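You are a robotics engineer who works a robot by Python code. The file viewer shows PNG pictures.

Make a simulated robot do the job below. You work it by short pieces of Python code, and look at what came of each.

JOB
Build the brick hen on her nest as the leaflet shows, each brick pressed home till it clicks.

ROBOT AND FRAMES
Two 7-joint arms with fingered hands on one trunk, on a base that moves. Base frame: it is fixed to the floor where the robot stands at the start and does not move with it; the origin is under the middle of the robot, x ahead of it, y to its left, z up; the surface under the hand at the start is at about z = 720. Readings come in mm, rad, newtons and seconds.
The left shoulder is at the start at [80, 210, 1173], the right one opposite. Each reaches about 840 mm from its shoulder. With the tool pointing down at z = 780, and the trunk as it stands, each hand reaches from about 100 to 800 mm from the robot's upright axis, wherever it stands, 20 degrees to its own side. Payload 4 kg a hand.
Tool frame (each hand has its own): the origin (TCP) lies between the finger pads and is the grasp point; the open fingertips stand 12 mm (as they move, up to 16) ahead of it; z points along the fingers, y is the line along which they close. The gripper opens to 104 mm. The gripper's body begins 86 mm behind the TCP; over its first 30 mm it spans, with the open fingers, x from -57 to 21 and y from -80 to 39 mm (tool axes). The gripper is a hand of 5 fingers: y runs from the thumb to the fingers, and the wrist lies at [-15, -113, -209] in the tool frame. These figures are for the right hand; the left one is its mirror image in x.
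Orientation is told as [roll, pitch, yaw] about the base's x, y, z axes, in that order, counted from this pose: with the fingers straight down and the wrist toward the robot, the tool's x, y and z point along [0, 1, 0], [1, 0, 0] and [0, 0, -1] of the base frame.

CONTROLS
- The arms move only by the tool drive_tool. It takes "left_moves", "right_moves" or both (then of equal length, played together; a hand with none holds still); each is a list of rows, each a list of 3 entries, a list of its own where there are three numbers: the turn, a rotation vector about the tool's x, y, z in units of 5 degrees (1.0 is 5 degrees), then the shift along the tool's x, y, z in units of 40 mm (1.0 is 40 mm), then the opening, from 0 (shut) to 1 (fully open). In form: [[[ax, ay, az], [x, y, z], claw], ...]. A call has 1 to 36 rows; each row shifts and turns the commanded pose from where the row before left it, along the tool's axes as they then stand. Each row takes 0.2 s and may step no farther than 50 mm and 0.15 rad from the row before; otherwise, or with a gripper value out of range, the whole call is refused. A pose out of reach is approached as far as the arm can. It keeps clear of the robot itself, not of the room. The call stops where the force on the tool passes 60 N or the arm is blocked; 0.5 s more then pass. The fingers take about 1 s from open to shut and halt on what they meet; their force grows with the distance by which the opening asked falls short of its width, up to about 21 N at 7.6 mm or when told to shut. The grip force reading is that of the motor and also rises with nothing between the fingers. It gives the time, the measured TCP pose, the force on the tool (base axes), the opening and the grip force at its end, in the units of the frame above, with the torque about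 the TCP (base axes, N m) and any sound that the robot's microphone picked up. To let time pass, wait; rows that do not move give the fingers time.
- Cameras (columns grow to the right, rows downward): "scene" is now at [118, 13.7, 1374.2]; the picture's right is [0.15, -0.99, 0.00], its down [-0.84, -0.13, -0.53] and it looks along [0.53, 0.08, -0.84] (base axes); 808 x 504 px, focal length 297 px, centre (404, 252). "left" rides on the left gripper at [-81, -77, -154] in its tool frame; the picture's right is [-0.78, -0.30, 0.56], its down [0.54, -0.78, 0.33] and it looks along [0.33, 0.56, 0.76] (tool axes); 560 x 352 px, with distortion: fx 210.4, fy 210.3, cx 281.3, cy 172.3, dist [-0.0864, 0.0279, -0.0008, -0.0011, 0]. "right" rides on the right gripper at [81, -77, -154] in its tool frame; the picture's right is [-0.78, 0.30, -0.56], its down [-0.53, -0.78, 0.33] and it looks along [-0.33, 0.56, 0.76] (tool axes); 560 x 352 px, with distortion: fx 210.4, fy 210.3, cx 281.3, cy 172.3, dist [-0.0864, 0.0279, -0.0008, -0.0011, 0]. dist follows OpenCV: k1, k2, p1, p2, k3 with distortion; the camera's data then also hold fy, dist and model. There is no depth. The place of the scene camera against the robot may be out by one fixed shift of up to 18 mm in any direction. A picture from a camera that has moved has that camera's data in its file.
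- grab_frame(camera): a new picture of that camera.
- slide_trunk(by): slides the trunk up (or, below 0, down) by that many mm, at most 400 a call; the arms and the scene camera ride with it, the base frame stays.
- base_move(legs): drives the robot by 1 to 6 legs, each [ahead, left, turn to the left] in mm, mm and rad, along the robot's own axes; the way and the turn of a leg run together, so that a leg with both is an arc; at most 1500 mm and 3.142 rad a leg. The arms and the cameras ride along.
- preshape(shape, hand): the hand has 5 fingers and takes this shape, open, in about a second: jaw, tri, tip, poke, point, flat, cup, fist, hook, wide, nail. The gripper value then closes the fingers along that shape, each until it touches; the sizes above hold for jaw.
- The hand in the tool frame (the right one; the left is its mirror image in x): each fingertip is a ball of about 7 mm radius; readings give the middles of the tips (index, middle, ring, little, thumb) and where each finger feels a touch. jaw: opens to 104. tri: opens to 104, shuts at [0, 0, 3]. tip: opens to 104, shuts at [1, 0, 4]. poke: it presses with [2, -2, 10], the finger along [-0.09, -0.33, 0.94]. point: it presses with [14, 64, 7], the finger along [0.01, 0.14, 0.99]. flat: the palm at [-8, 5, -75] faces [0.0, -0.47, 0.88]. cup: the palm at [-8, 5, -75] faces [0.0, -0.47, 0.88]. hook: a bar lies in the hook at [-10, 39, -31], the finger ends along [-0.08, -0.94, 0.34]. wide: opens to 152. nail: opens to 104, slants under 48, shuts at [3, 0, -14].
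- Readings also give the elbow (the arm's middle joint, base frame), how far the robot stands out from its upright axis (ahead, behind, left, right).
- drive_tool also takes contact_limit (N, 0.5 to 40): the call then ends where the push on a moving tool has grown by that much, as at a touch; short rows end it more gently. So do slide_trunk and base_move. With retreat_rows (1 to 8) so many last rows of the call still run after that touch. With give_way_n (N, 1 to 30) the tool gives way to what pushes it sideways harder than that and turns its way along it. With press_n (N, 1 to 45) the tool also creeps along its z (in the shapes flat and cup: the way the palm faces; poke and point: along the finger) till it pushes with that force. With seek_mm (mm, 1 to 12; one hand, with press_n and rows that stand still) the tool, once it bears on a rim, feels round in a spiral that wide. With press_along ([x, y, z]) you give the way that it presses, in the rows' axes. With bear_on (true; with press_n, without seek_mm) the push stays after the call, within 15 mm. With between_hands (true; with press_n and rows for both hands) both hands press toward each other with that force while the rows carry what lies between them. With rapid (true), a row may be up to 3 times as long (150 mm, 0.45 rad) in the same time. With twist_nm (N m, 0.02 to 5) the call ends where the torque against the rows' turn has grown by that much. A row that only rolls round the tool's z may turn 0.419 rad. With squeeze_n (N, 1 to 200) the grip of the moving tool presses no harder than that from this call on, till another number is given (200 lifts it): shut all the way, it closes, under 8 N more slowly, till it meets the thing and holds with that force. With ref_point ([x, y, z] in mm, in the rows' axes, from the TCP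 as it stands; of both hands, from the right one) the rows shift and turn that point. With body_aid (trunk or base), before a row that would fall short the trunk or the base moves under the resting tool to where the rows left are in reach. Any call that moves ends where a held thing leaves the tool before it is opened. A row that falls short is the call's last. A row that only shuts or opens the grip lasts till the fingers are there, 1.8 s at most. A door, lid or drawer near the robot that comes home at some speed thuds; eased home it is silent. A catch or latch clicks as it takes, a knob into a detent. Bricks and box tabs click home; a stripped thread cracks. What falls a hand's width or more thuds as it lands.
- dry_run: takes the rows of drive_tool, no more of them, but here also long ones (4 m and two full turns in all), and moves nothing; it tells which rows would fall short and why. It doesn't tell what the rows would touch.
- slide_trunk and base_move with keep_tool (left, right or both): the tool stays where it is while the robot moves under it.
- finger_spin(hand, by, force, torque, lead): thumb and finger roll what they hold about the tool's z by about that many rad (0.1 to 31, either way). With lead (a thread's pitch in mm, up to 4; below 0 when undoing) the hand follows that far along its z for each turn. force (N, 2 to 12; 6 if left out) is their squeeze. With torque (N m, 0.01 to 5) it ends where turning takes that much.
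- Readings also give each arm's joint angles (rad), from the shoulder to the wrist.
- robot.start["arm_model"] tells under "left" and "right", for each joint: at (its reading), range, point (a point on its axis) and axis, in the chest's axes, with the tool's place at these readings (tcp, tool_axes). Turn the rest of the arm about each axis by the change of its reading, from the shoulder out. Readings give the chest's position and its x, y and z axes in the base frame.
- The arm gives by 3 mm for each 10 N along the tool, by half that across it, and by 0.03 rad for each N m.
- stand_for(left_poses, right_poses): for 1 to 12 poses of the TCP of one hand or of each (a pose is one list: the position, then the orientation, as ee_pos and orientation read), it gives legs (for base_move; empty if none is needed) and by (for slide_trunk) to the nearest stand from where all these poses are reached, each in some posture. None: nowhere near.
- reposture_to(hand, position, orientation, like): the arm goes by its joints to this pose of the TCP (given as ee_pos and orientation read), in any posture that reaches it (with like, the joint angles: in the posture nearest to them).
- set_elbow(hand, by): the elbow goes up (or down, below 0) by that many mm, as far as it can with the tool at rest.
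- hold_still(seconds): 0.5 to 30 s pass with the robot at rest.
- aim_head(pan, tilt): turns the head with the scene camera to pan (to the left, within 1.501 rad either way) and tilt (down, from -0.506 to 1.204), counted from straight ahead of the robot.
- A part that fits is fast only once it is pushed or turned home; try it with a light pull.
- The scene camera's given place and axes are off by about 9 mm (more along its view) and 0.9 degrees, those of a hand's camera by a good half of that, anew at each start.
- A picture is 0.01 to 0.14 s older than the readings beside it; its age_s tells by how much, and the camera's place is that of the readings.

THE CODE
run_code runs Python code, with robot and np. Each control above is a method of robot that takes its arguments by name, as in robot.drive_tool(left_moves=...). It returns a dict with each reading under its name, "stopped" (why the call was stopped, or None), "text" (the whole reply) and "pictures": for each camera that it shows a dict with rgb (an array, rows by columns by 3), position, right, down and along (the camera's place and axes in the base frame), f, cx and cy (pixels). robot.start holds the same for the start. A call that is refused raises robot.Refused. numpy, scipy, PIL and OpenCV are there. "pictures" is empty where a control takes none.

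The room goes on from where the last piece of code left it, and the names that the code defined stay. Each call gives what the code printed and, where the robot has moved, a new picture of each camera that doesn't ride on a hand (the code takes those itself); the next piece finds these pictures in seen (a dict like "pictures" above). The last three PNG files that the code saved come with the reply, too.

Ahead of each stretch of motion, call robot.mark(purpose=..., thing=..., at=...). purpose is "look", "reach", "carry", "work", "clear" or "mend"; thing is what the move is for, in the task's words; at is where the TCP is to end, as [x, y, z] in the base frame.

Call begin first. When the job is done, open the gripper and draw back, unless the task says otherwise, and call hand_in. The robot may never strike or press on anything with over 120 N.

Request:
begin()

```text
The code runs in /workdir/runs/start0.
t: 0.0
left_ee_pos: [419.0, 277.2, 955.8]
left_orientation: [0.0, 0.0, 0.001]
left_ft_force: [0.1, 0.2, 0.8]
left_moment: [0.0, 0.0, 0.0]
left_width: 103.9
left_gripper_force: 0.0
left_shape: jaw
left_fingertips: [[-6.3, 58.6, 3.5], [11.2, 58.7, 3.9], [28.1, 60.7, 0.1], [42.9, 57.1, -18.8], [0.3, -59.3, 1.7]]
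left_joint angles: [0.349, 0.447, -0.002, 2.196, 0.229, -2.012, -0.18]
left_elbow: [183.8, 249.4, 891.4]
right_ee_pos: [477.8, -57.0, 938.3]
right_orientation: [-0.002, 0.0, 0.0]
right_ft_force: [-1.0, -0.9, -0.3]
right_moment: [0.01, -0.01, 0.02]
right_width: 103.6
right_gripper_force: 0.1
right_shape: jaw
right_fingertips: [[5.9, 57.7, 2.9], [-11.5, 59.3, 3.7], [-27.7, 59.1, -0.6], [-42.9, 57.2, -19.0], [-0.1, -59.3, 2.0]]
right_joint angles: [-0.134, 0.572, -0.393, 1.909, -0.106, -1.874, 0.468]
right_elbow: [227.4, -196.9, 909.2]
trunk travel left (down, up): [-548.0, 292.0]
robot x, y, heading: [0.8, 2.2, -0.002]
stands out: [553.0, 270.0, 339.0, 282.0]
chest position: [2.9, -0.3, 1173.3]
chest axes: [[1.0, 0.0, -0.0022], [0.0, 1.0, -0.0005], [0.0022, 0.0005, 1.0]]
head pan, tilt: [0.154, 1.004]
at 0 s; pictures: scene
```

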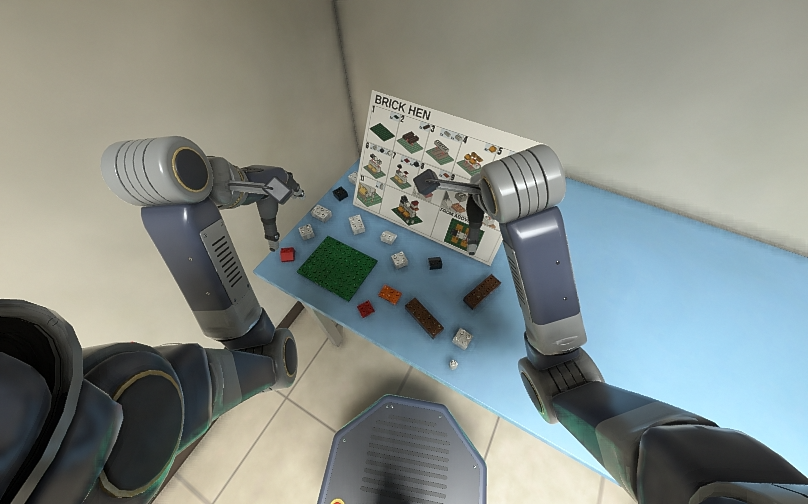

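```python
from PIL import Image
import cv2, json
print(robot.start.keys())
print(robot.start['arm_model'])
def grab(c, name=None, scale=1):
    r = robot.grab_frame(camera=c)
    p = r['pictures'][c]
    if name:
        im = Image.fromarray(p['rgb'])
        if scale!=1: im = im.resize((im.width*scale, im.height*scale), Image.LANCZOS)
        im.save(name)
    return p
ps = grab('scene')
print({k:v for k,v in ps.items() if k!='rgb'})
im = Image.fromarray(ps['rgb']).crop((240,70,580,400)).resize((1360,1320), Image.LANCZOS); im.save('s.png')
pl = grab('left','l.png',2)
pr = grab('right','r.png',2)
print({k:v for k,v in pl.items() if k!='rgb'})
print({k:v for k,v in pr.items() if k!='rgb'})
```

```text
dict_keys(['stopped', 'text', 't', 'left_ee_pos', 'left_orientation', 'left_ft_force', 'left_moment', 'left_width', 'left_gripper_force', 'left_shape', 'left_fingertips', 'left_joint angles', 'left_elbow', 'right_ee_pos', 'right_orientation', 'right_ft_force', 'right_moment', 'right_width', 'right_gripper_force', 'right_shape', 'right_fingertips', 'right_joint angles', 'right_elbow', 'trunk travel left (down, up)', 'robot x, y, heading', 'stands out', 'chest position', 'chest axes', 'head pan, tilt', 'pictures', 'arm_model'])
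{'left': {'at': [0.34889, 0.44628, -0.00122, 2.19493, 0.22916, -2.01271, -0.18029], 'range': [[-1.8675, 1.8675], [-1.15192, 2.16421], [-2.56563, 2.56563], [0.03491, 2.56563], [-2.86234, 2.86234], [-2.00713, 2.00713], [-3.00197, 3.00197]], 'point': [[77.2, 209.4, 70.4], [77.4, 209.4, 0.4], [114.1, 222.7, -80.7], [182.7, 247.7, -278.6], [209.3, 257.3, -184.7], [301.0, 290.4, -5.5], [343.3, 290.5, -61.3]], 'axis': [[-0.0022, -0.0005, 1.0], [0.3418, -0.9398, 0.0003], [-0.4077, -0.148, 0.9011], [0.3407, -0.9402, -0.0003], [-0.4493, -0.1626, -0.8785], [0.1442, -0.9836, 0.1083], [-0.6048, -0.001, 0.7964]], 'slides': [False, False, False, False, False, False, False], 'tcp': [415.3, 275.6, -214.3], 'tool_axes': [[-0.0014, 1.0, 0.0001], [1.0, 0.0014, 0.0037], [0.0037, 0.0002, -1.0]]}, 'right': {'at': [-0.13369, 0.57212, -0.39287, 1.91026, -0.10629, -1.87466, 0.46862], 'range': [[-1.8675, 1.8675], [-1.15192, 2.16421], [-2.56563, 2.56563], [0.03491, 2.56563], [-2.86234, 2.86234], [-2.00713, 2.00713], [-3.00197, 3.00197]], 'point': [[77.2, -210.6, 70.2], [77.4, -210.6, 0.2], [125.8, -204.1, -75.4], [224.6, -198.5, -261.7], [257.4, -161.7, -177.0], [358.9, -73.8, -23.4], [401.2, -73.8, -79.2]], 'axis': [[0.0022, 0.0005, -1.0], [0.1333, -0.9911, -0.0002], [0.5384, 0.0726, -0.8395], [0.4416, -0.8728, 0.2078], [0.4975, 0.4309, 0.7529], [0.36, -0.8922, 0.2728], [0.6042, 0.0001, -0.7968]], 'slides': [False, False, False, False, False, False, False], 'tcp': [473.0, -58.8, -232.3], 'tool_axes': [[-0.0001, 1.0, 0.0001], [1.0, 0.0001, 0.003], [0.003, 0.0001, -1.0]]}}
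{'position': array([ 118. ,   13.7, 1374.2]), 'right': array([ 1.522e-01, -9.884e-01,  2.000e-04]), 'down': array([-0.8351, -0.1287, -0.5349]), 'along': array([ 0.5287,  0.0812, -0.8449]), 'f': 297.3, 'cx': 404.0, 'cy': 252.0, 'age_s': 0.037}
{'position': array([ 342.5,  196.6, 1110.3]), 'right': array([-0.2949, -0.7776, -0.5554]), 'down': array([-0.7776,  0.533 , -0.3336]), 'along': array([ 0.5554,  0.3334, -0.7618]), 'f': 210.4, 'cx': 281.3, 'cy': 172.3, 'fy': 210.3, 'dist': array([-0.0864,  0.0279, -0.0008, -0.0011,  0.    ]), 'model': 'radial', 'age_s': 0.035}
{'position': array([ 400.8,   23.3, 1092.2]), 'right': array([ 0.297 , -0.776 ,  0.5564]), 'down': array([-0.7777, -0.5346, -0.3306]), 'along': array([ 0.554 , -0.3345, -0.7623]), 'f': 210.4, 'cx': 281.3, 'cy': 172.3, 'fy': 210.3, 'dist': array([-0.0864,  0.0279, -0.0008, -0.0011,  0.    ]), 'model': 'radial', 'age_s': 0.044}
at 0 s; pictures: s.png, l.png, r.png
```

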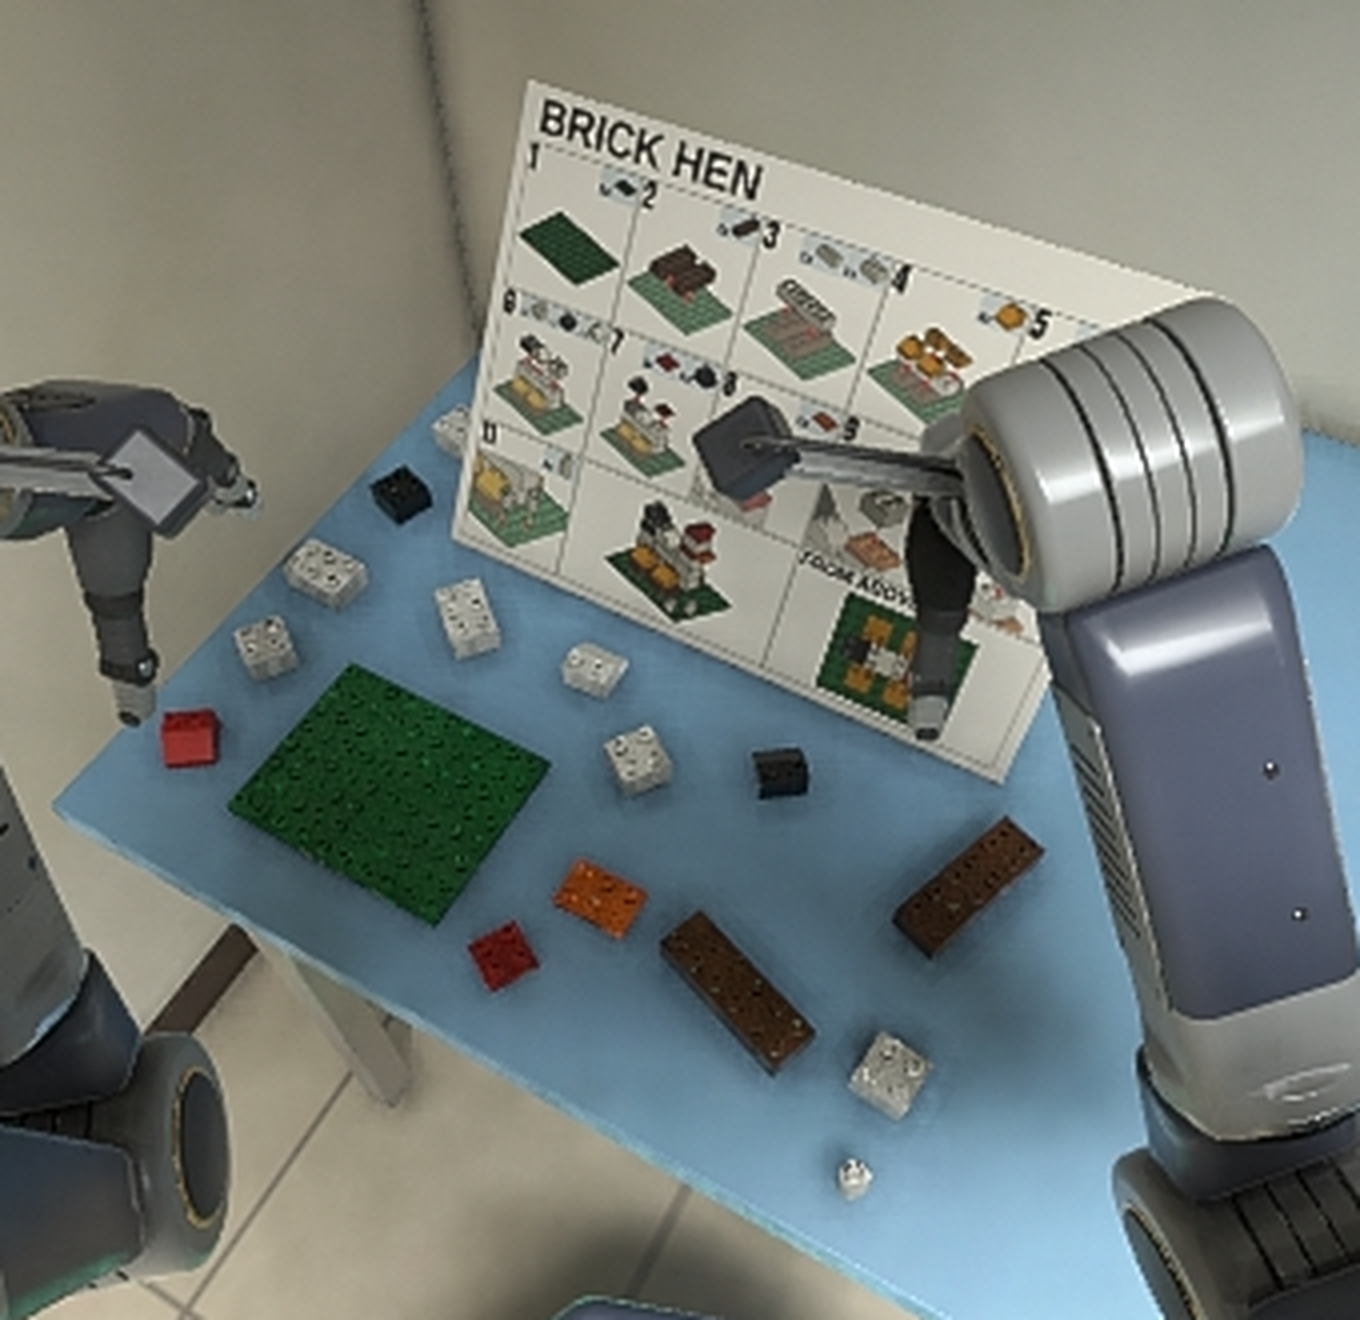

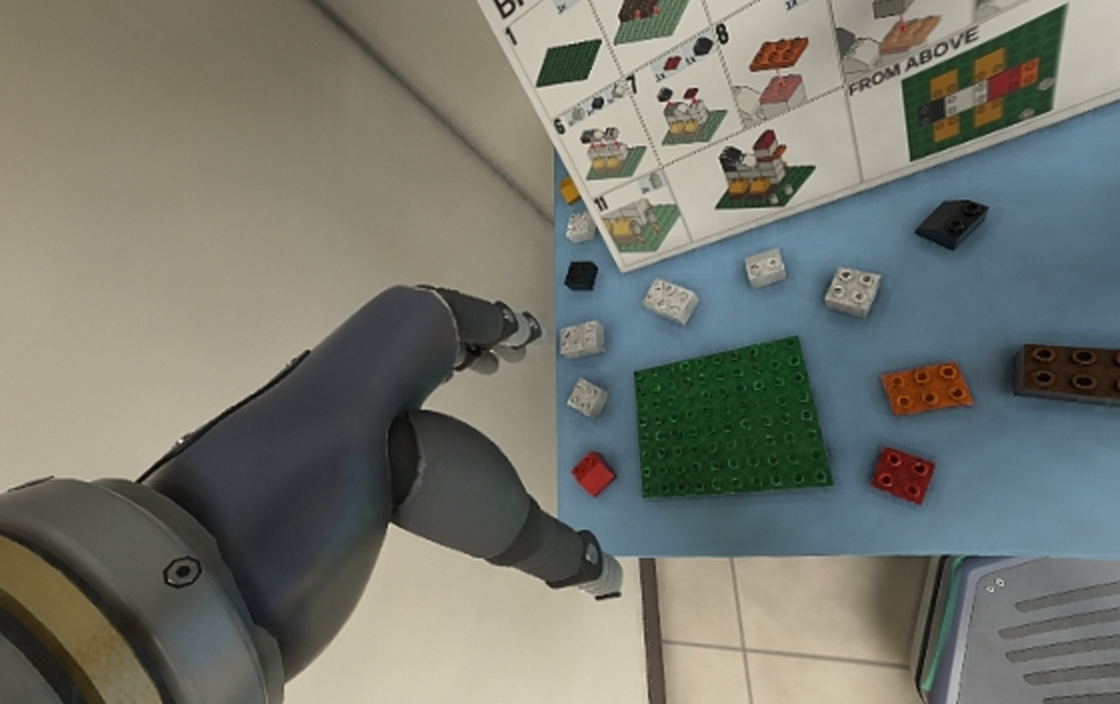

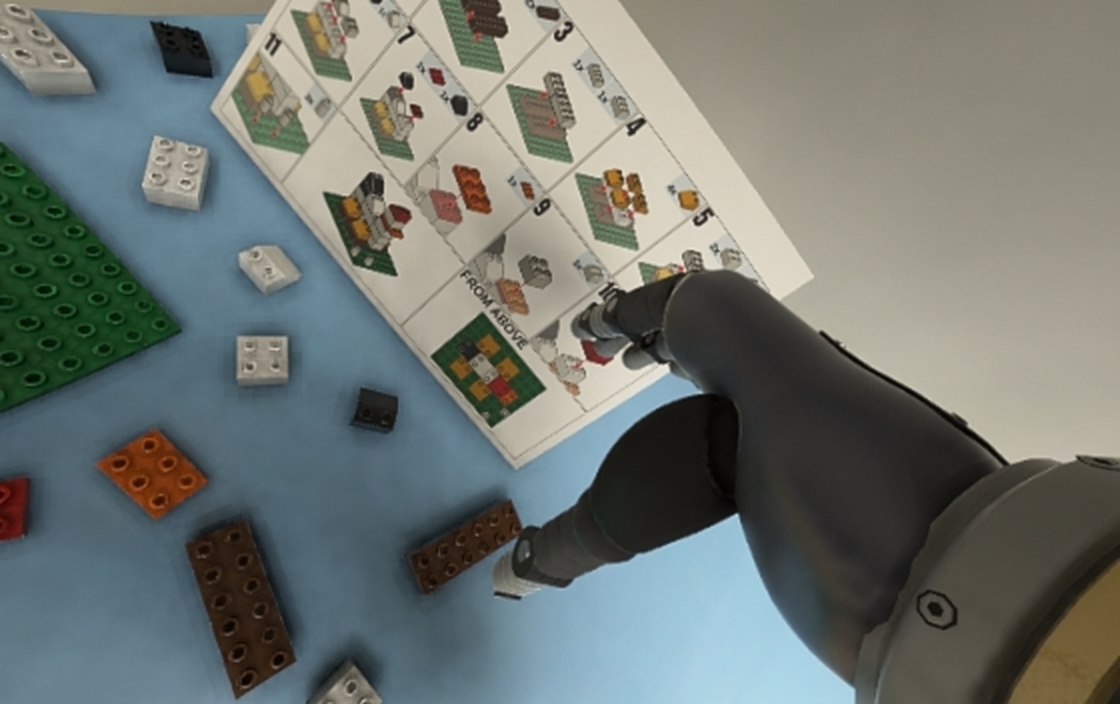

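```python
import os, pickle
from scipy.spatial.transform import Rotation as Rot
def camR(p):
    R = np.array([p['right'],p['down'],p['along']],float)
    U,S,Vt = np.linalg.svd(R); return U@Vt
def K(p): return np.array([[p['f'],0,p['cx']],[0,p.get('fy',p['f']),p['cy']],[0,0,1.]])
def D(p): return np.array(p.get('dist',[0,0,0,0,0]),float)
def proj(p,X):
    X = np.asarray(X,float); sh=X.shape[:-1]
    Xc = (X.reshape(-1,3)-np.array(p['position']))@camR(p).T
    z=np.maximum(Xc[:,2],1e-3)
    x=Xc[:,0]/z; y=Xc[:,1]/z
    k1,k2,p1,p2,k3=D(p); r2=x*x+y*y
    f=1+k1*r2+k2*r2*r2+k3*r2**3
    xd=x*f+2*p1*x*y+p2*(r2+2*x*x); yd=y*f+p1*(r2+2*y*y)+2*p2*x*y
    k=K(p)
    return np.stack([k[0,0]*xd+k[0,2],k[1,1]*yd+k[1,2]],-1).reshape(sh+(2,))
def ray(p,uv):
    uv=np.asarray(uv,float).reshape(-1,1,2)
    n=cv2.undistortPointsIter(uv,K(p),D(p),None,None,(cv2.TERM_CRITERIA_COUNT,50,0)).reshape(-1,2)
    d=np.c_[n,np.ones(len(n))]@camR(p)
    return d/np.linalg.norm(d,axis=1,keepdims=True)
def onz(p,uv,z):
    d=ray(p,uv); o=np.array(p['position'])
    t=(z-o[2])/d[:,2]
    return o+d*t[:,None]
def tri(obs):
    A=np.zeros((3,3)); b=np.zeros(3)
    for p,uv in obs:
        d=ray(p,uv)[0]; M=np.eye(3)-np.outer(d,d); A+=M; b+=M@np.array(p['position'])
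    X=np.linalg.solve(A,b)
    return X,[np.round(proj(p,X)-np.array(uv),1) for p,uv in obs]
def warp(p,O,ex,ey,w,h,s,img=None):
    u,v=np.meshgrid(np.arange(int(w*s))/s,np.arange(int(h*s))/s)
    X=np.array(O,float)+u[...,None]*np.array(ex)+v[...,None]*np.array(ey)
    m=proj(p,X).astype(np.float32)
    return cv2.remap(p['rgb'] if img is None else img,m[...,0],m[...,1],cv2.INTER_CUBIC)
def avg(c,n=8):
    ims=[]; 
    for i in range(n):
        p=robot.grab_frame(camera=c)['pictures'][c]; ims.append(p['rgb'].astype(float))
    p=dict(p); p['rgb']=np.clip(np.mean(ims,0)+.5,0,255).astype(np.uint8); p['std']=np.std(ims,0).mean()
    return p
def crop(p,box,s,name=None):
    im=Image.fromarray(p['rgb']).crop(box); im=im.resize((im.width*s,im.height*s),Image.BICUBIC)
    if name: im.save(name)
    return im
S0=avg('scene'); L0=avg('left'); R0=avg('right')
print(S0['std'],L0['std'],R0['std'])
print(robot.grab_frame(camera='left')['text'])
# plate corners
sc=lambda u,v:(240+u/4-.375,70+v/4-.375)
h=lambda u,v:(u/2-.25,v/2-.25)
print(tri([(S0,sc(551,765)),(L0,h(797,337)),(R0,h(181,329))]))
print(tri([(S0,sc(352,663)),(L0,h(635,372))]))
print(tri([(S0,sc(229,806)),(L0,h(643,498))]))
print(tri([(S0,sc(436,925)),(L0,h(833,485))]))
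print('leaflet')
print(tri([(S0,sc(452,537)),(L0,h(622,272)),(R0,h(211,108))]))
print(tri([(S0,sc(1003,783)),(R0,h(516,468))]))
print(tri([(S0,sc(1222,297)),(R0,h(814,277))]))
crop(L0,(230,0,560,200),4,'l.png'); crop(R0,(90,0,420,240),4,'r.png')
```

```text
0.6930540998375407 7.320762148760954 7.4429504985702115
taken
(array([491.77958325, 147.71110626, 713.11863747]), [array([-2.7,  0.5]), array([ 1.9, -1.4]), array([ 3.1, -0.1])])
(array([568.7377381 , 307.51126406, 682.1128989 ]), [array([-1.5,  1.2]), array([ 0.4, -2.3])])
(array([426.60964129, 337.44300894, 725.00756717]), [array([-2.9,  0.2]), array([ 2.6, -2.5])])
(array([373.86423853, 191.88069288, 708.17674342]), [array([-1.9,  1.1]), array([ 1.1, -3. ])])
leaflet
(array([666.95010083, 257.06351165, 720.22684389]), [array([-2.8, -0.1]), array([ 1.7, -1.3]), array([2.2, 1.1])])
(array([ 521.27025391, -144.26208117,  716.15773954]), [array([-0.9,  0.6]), array([ 1.4, -0.2])])
(array([ 658.13164428, -190.60203344,  984.9026302 ]), [array([0.1, 0.5]), array([ 0.2, -0.6])])
at 0 s; pictures: l.png, r.png
```

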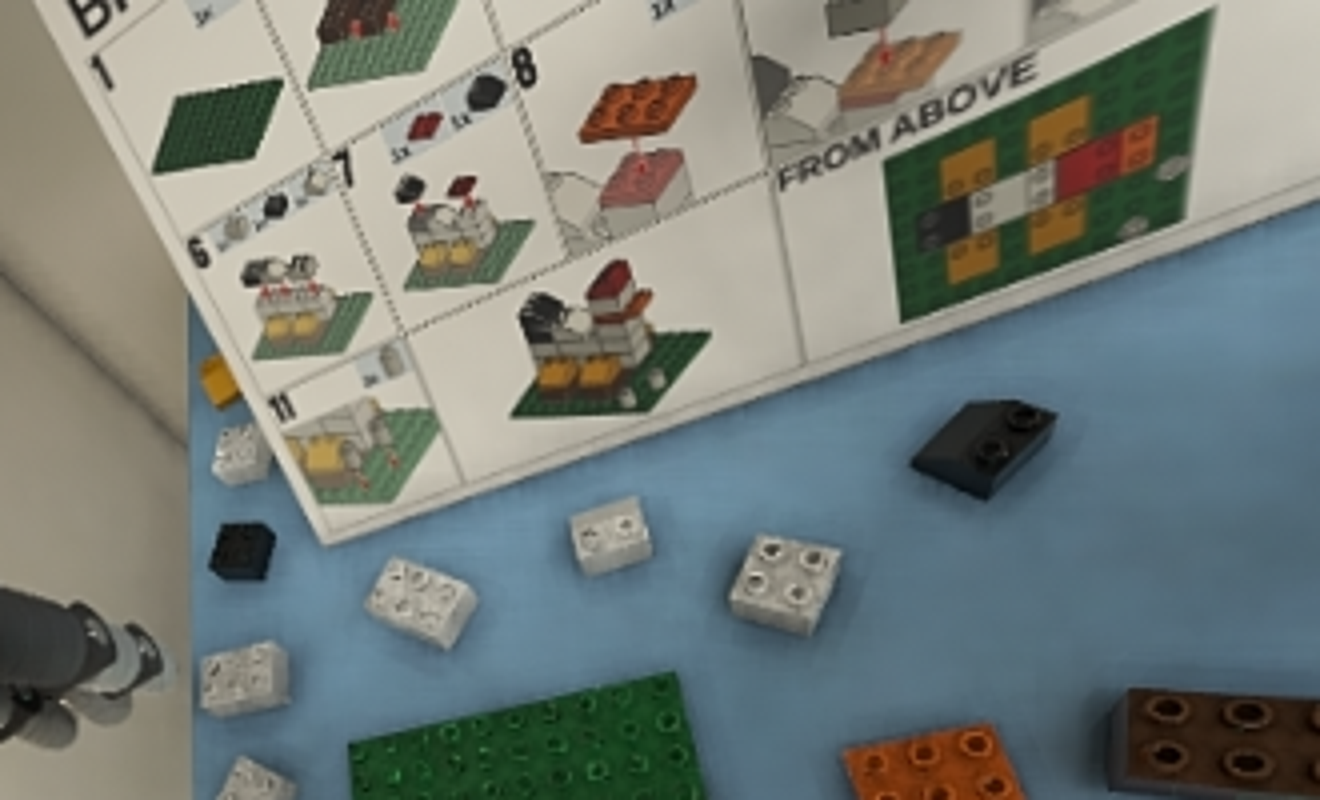

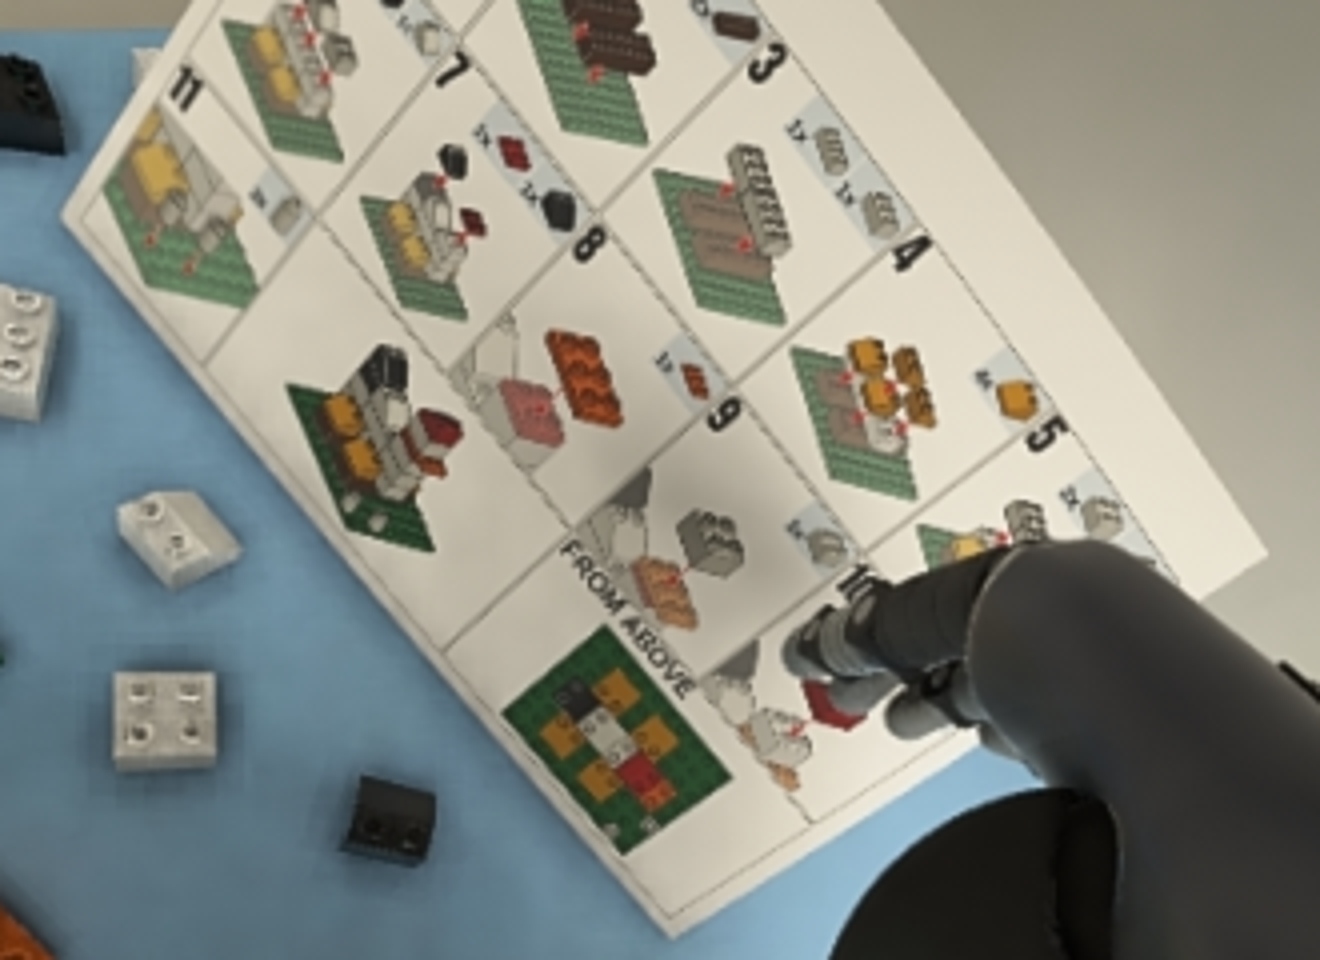

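```python
BL=np.array([667,257,719.]); BR=np.array([521,-144,718.]); TR=np.array([658,-190.6,985.])
lex=(BR-BL)/np.linalg.norm(BR-BL); lup=(TR-BR); lup-=lex*(lup@lex); LH=np.linalg.norm(lup); lup/=LH
LW=np.linalg.norm(BR-BL); print(LW,LH,lex,lup)
TL=BL+lup*LH
def leaf(p,name,x0=-10,y0=-10,w=450,h=320,s=3):
    im=warp(p,TL+lex*x0-lup*y0,lex,-lup,w,h,s); Image.fromarray(im).save(name); return im
leaf(R0,'a.png'); leaf(L0,'b.png')
im=warp(S0,[900,450,725],[0,-1,0],[-1,0,0],750,700,1.6); Image.fromarray(im).save('c.png')
```

```text
426.752855877966 303.67056282897767 [-0.34211839 -0.93965393 -0.00234328] [ 0.44696932 -0.16492951  0.87921367]
at 0 s; pictures: a.png, b.png, c.png
```

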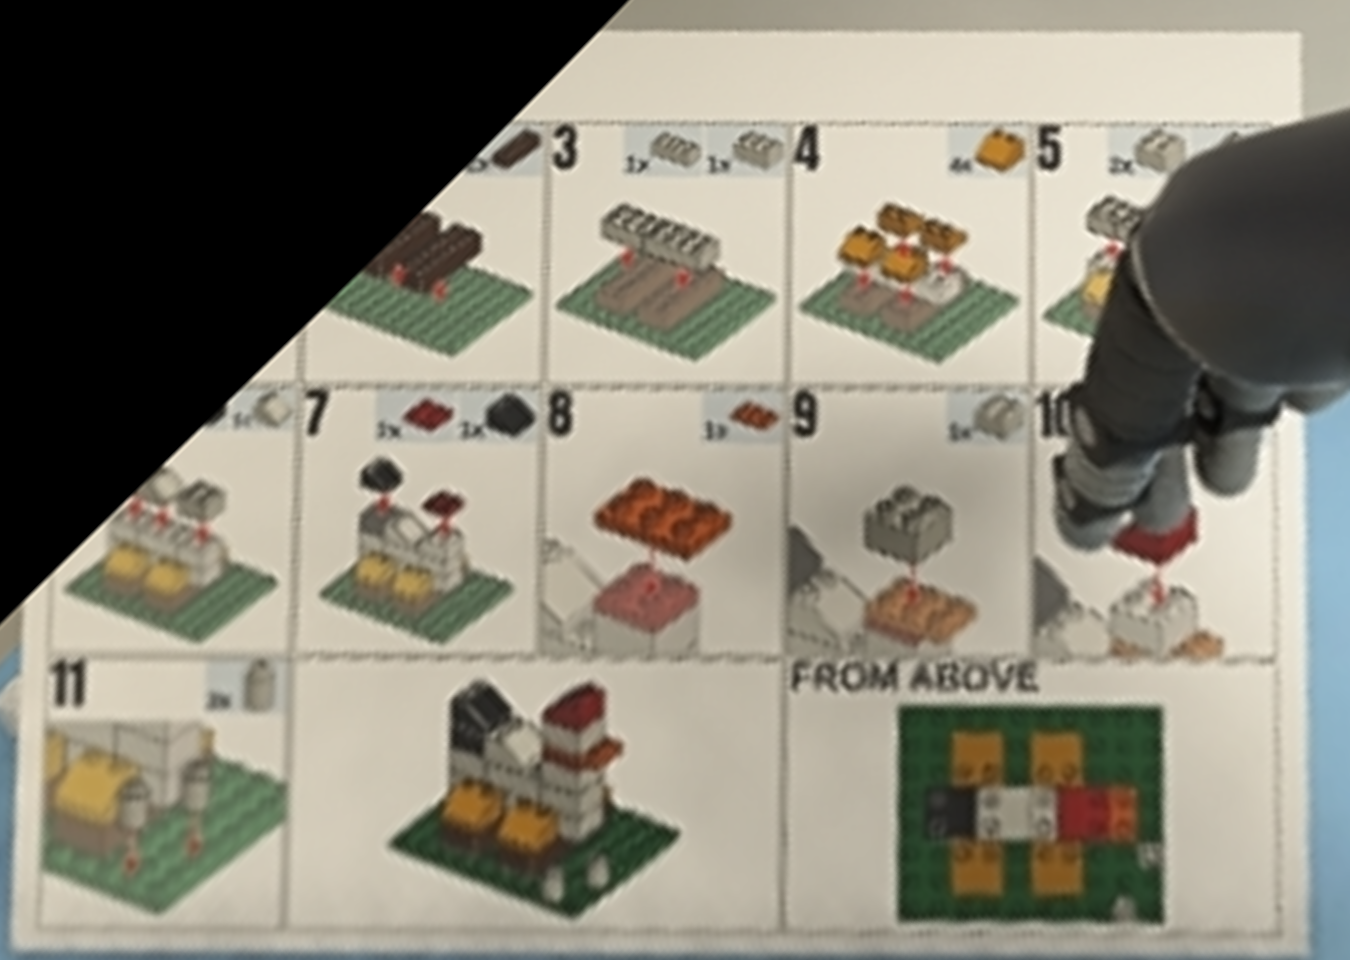

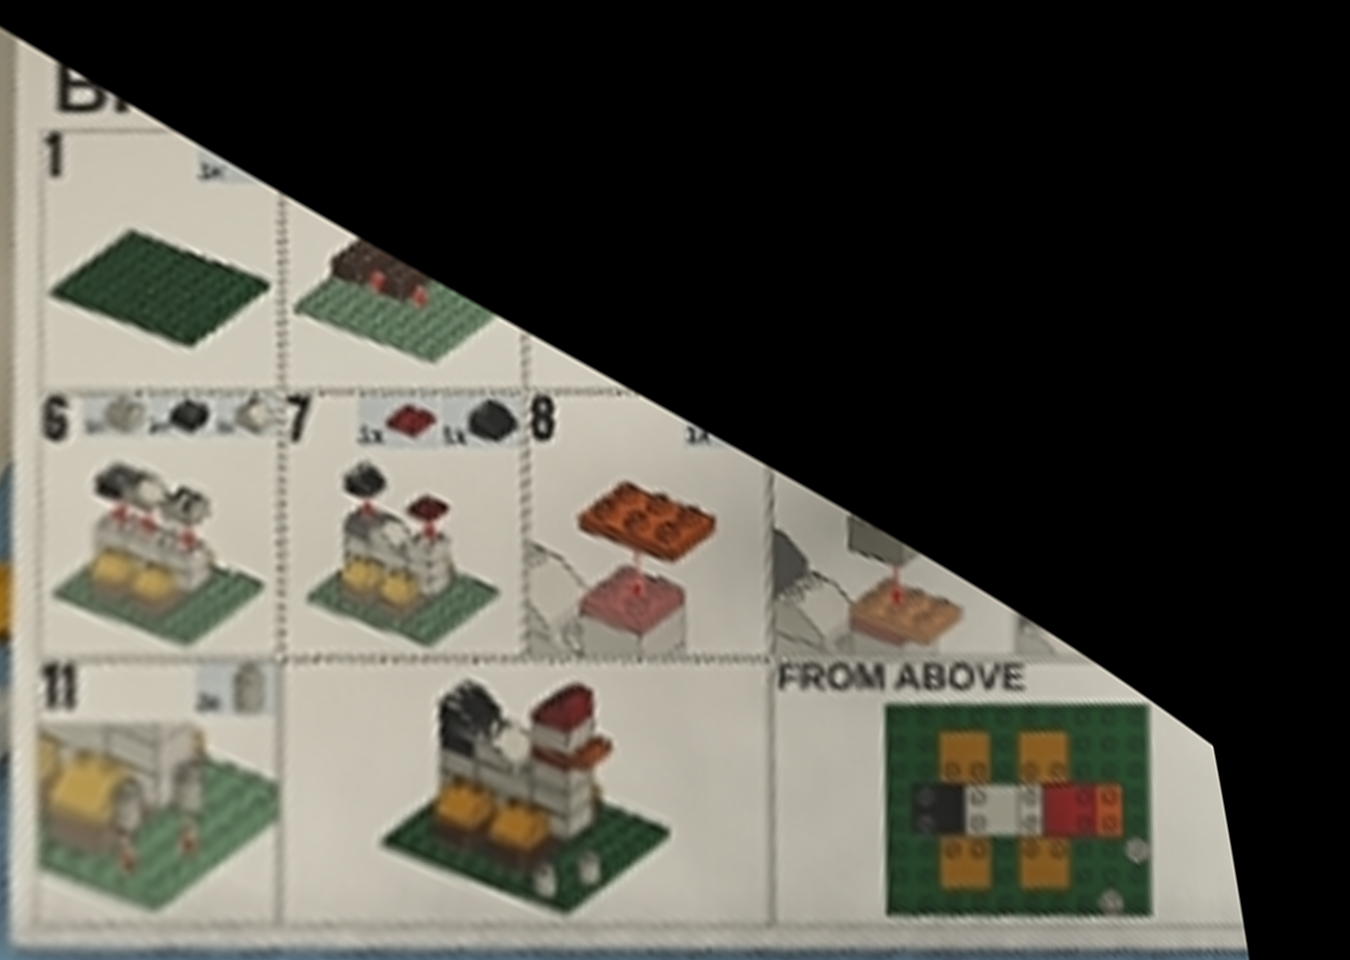

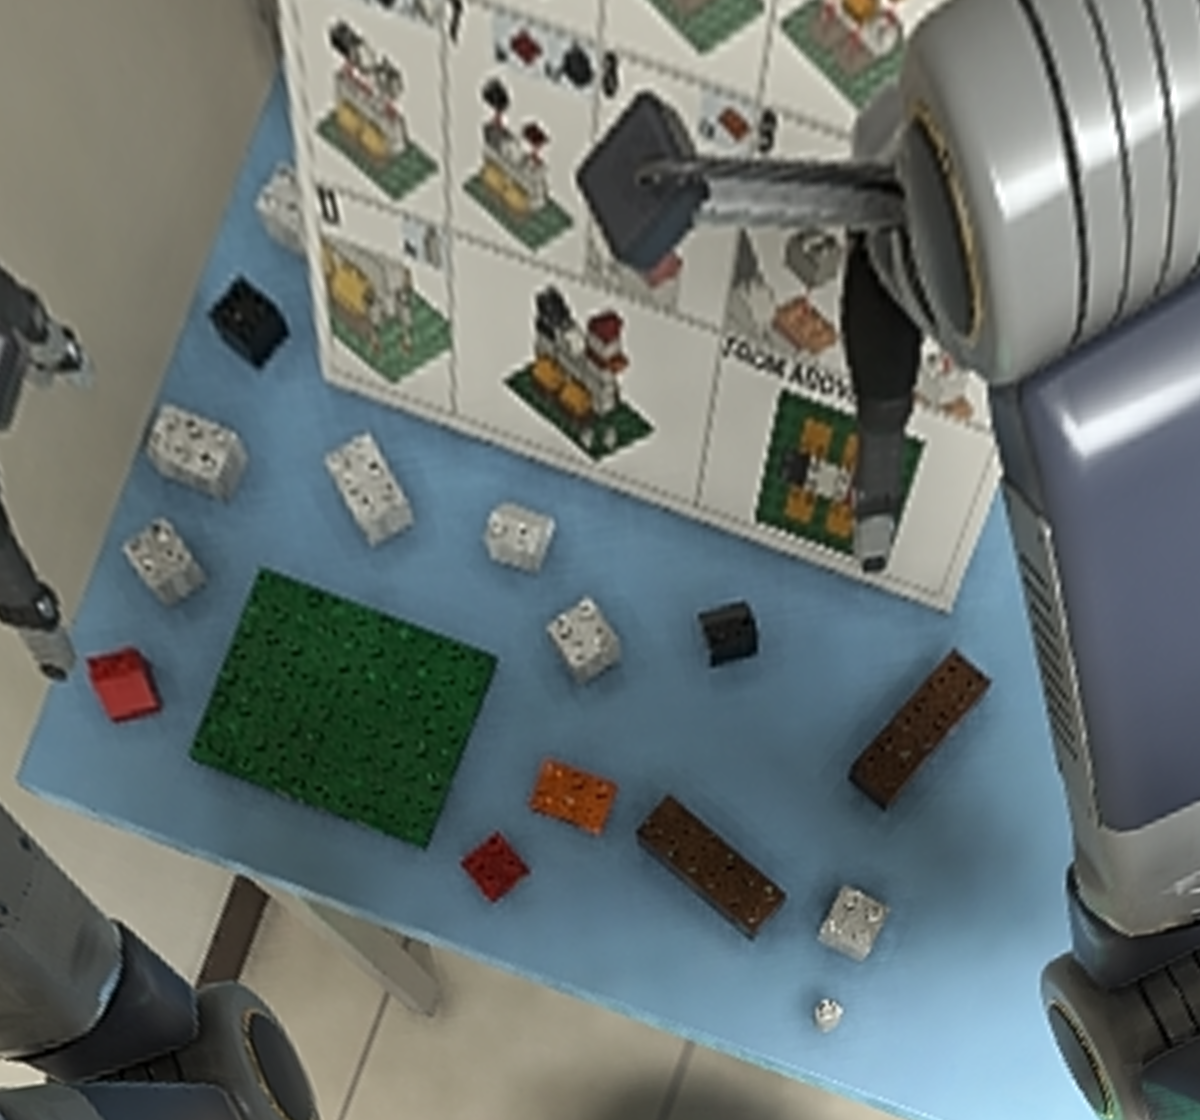

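```python
im=warp(S0,[1200,700,720],[0,-1,0],[-1,0,0],1900,1500,0.75); Image.fromarray(im).save('a.png')
im=warp(L0,[1100,700,720],[0,-1,0],[-1,0,0],1000,1000,1.2); Image.fromarray(im).save('b.png')
im=warp(R0,[1100,500,720],[0,-1,0],[-1,0,0],1300,1100,1); Image.fromarray(im).save('c.png')
for uv in [(253,271),(360,160),(612,480),(567,181),(807,259)]: print(onz(S0,uv,720))
```

```text
[[414.16394368 441.53008325 720.        ]]
[[854.18982599 271.09328485 720.        ]]
[[ 115.2639387  -355.86841961  720.        ]]
[[ 858.40958293 -378.53922281  720.        ]]
[[ 663.90344703 -949.07465812  720.        ]]
at 0 s; pictures: a.png, b.png, c.png
```

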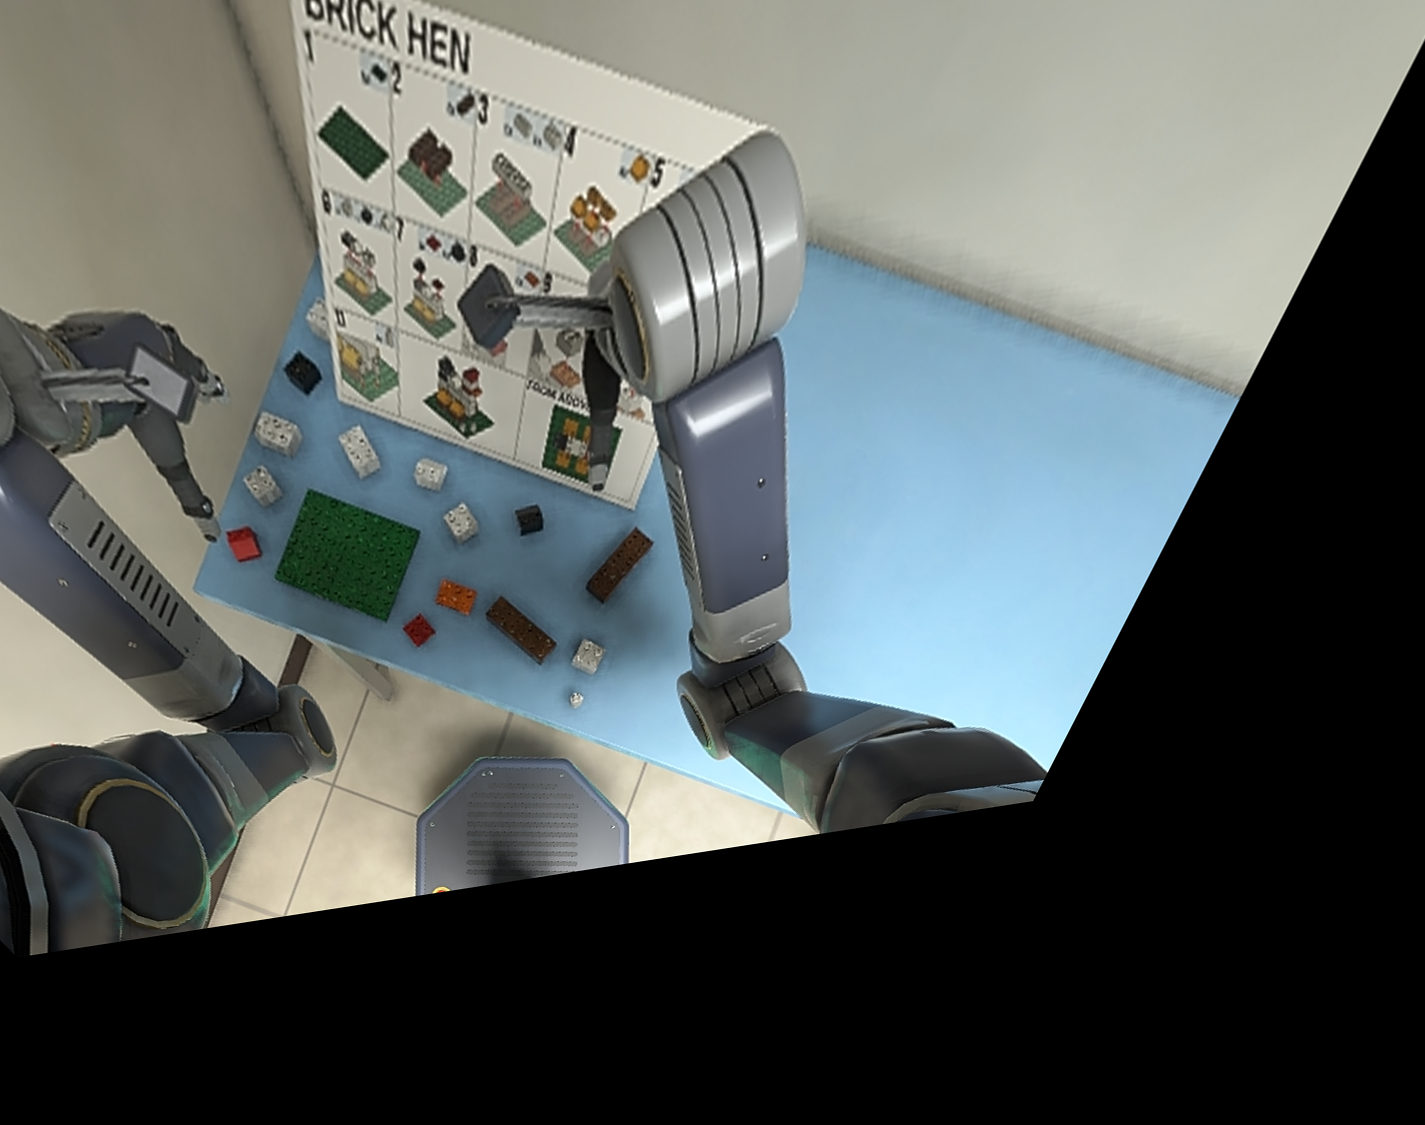

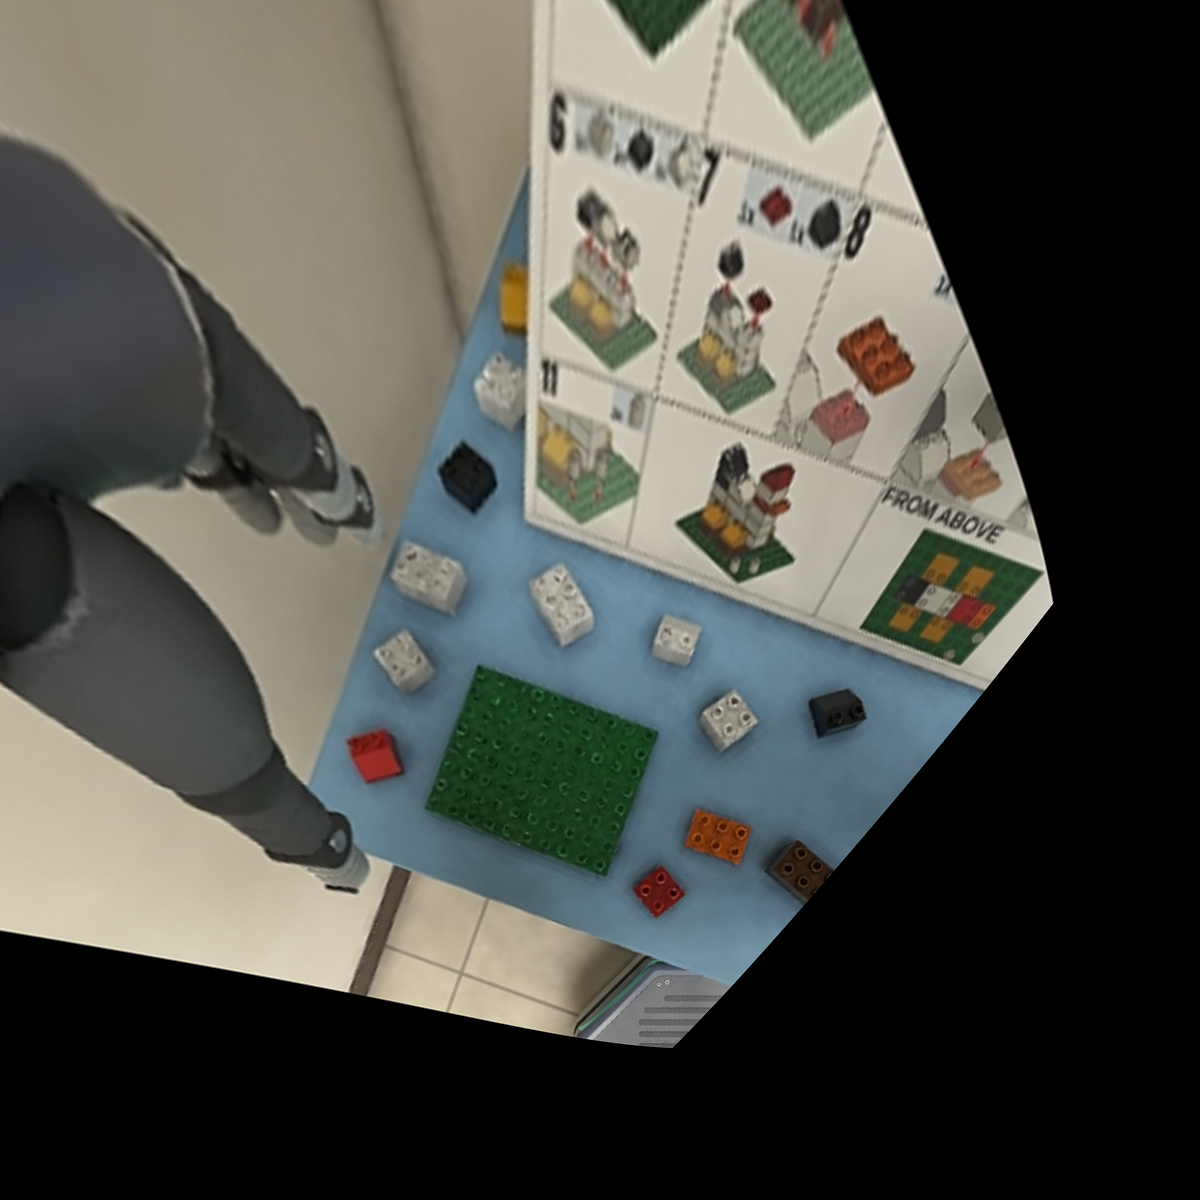

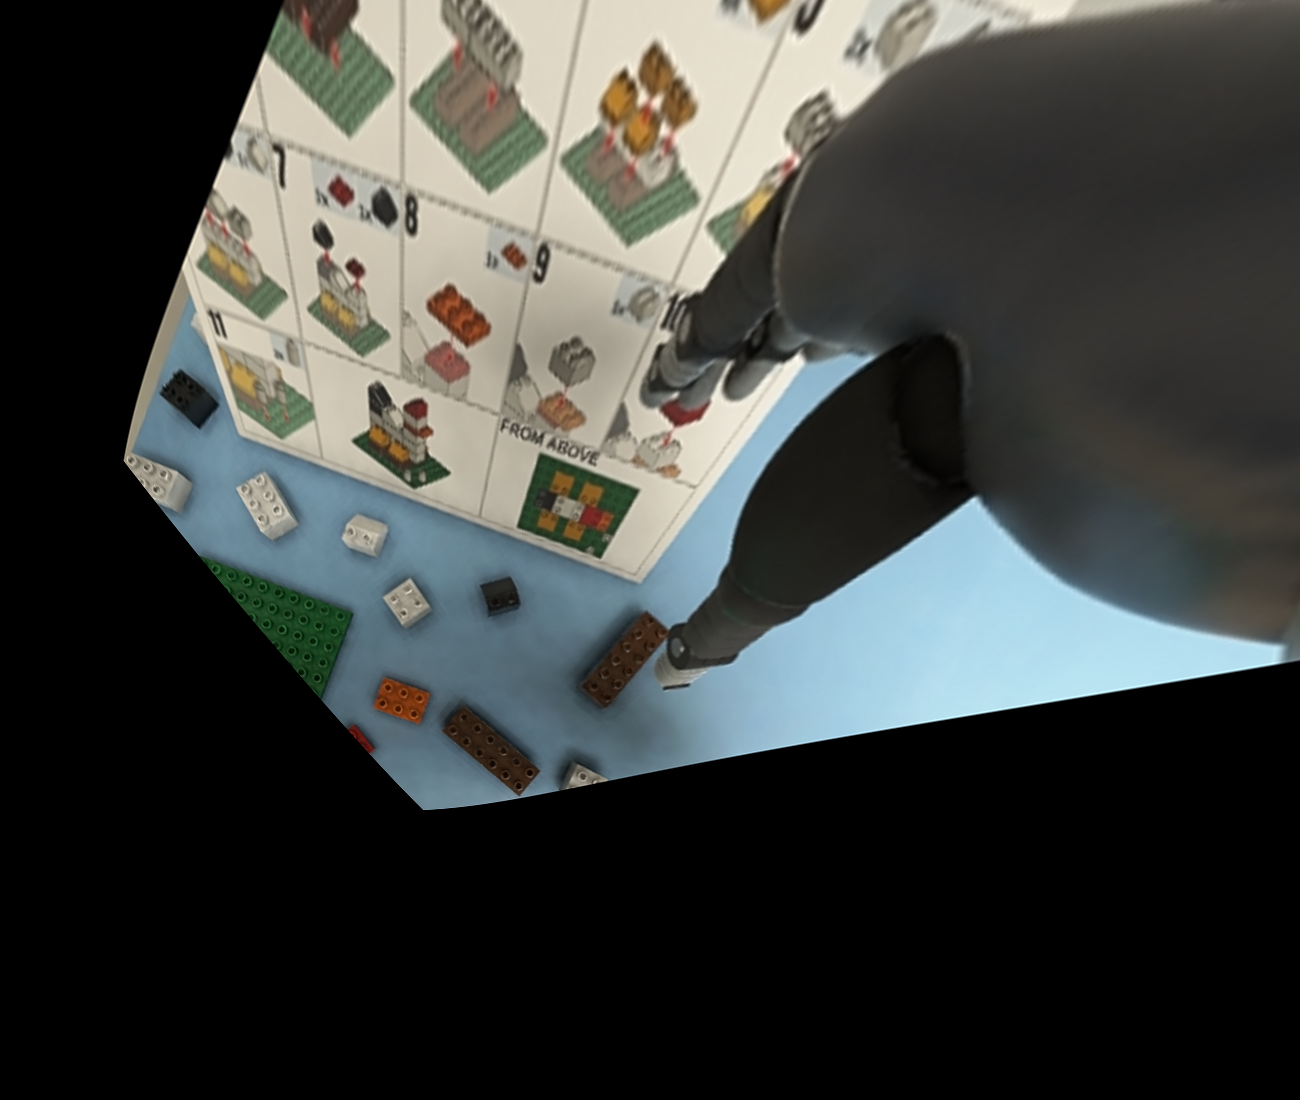

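```python
th=np.radians(-20.5)
EV=np.array([np.cos(th),np.sin(th),0]); EU=np.array([np.sin(th),-np.cos(th),0]); O=np.array([414,441.,0])
def T(u,v,z): return O+EU*u+EV*v+np.array([0,0,z])
def toT(X): X=np.asarray(X,float); return np.round(np.stack([(X-O)@EU,(X-O)@EV,X[...,2]],-1),1)
crop(S0,(150,250,420,504),4,'a.png')
print('floor/wall S',toT(onz(S0,[(304,308),(280,335),(190,455)],0)))
print('floor/wall L',toT(onz(L0,[(328,285),(333,350)],0)))
print('corner', toT(tri([(S0,(347,90)),(L0,(220,60))])[0]))
print('robot',toT([0,0,0]),'cam',toT(S0['position']),toT(L0['position']),toT(R0['position']))
print('leaf',toT(BL),toT(BR),toT(TR),toT(TL))
print('back edge',toT(onz(S0,[(567,181),(807,259)],720)))
print('L tcp',toT(robot.start['left_ee_pos']),toT(robot.start['left_elbow']),'R',toT(robot.start['right_ee_pos']),toT(robot.start['right_elbow']))
# wall corner line
for uv in [(333,0),(347,90),(356,150)]:
    d=ray(S0,uv)[0]; print(d@EU/(d@EV))
for uv in [(152,0),(220,60),(275,110)]:
    d=ray(L0,uv)[0]; print(d@EU/(d@EV))
```

```text
floor/wall S [[-189.   110.     0. ]
 [-200.7  -48.6    0. ]
 [-185.6 -568.5    0. ]]
floor/wall L [[-203.1  -87.5    0. ]
 [-199.9 -365.7    0. ]]
corner [-177.7  661.1  813.7]
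robot [ 558.1 -233.3    0. ] cam [ 503.9 -127.6 1374.2] [ 254.    18.6 1110.3] [ 395.9  133.9 1092.2]
leaf [ 83.7 301.4 719. ] [510.5 305.1 718. ] [506.2 449.7 985. ] [ 83.1 446.1 986. ]
back edge [[ 612.   703.3  720. ]
 [1214.5  720.9  720. ]]
L tcp [151.7  62.  955.8] [ 260.1 -148.5  891.4] R [444.1 234.2 938.3] [662.9  48.6 909.2]
-0.8407874791570883
-0.8435742039827875
-0.8486486535458168
-0.7082165355215118
-0.6958269761232948
-0.6860925014142387
at 0 s; pictures: a.png
```

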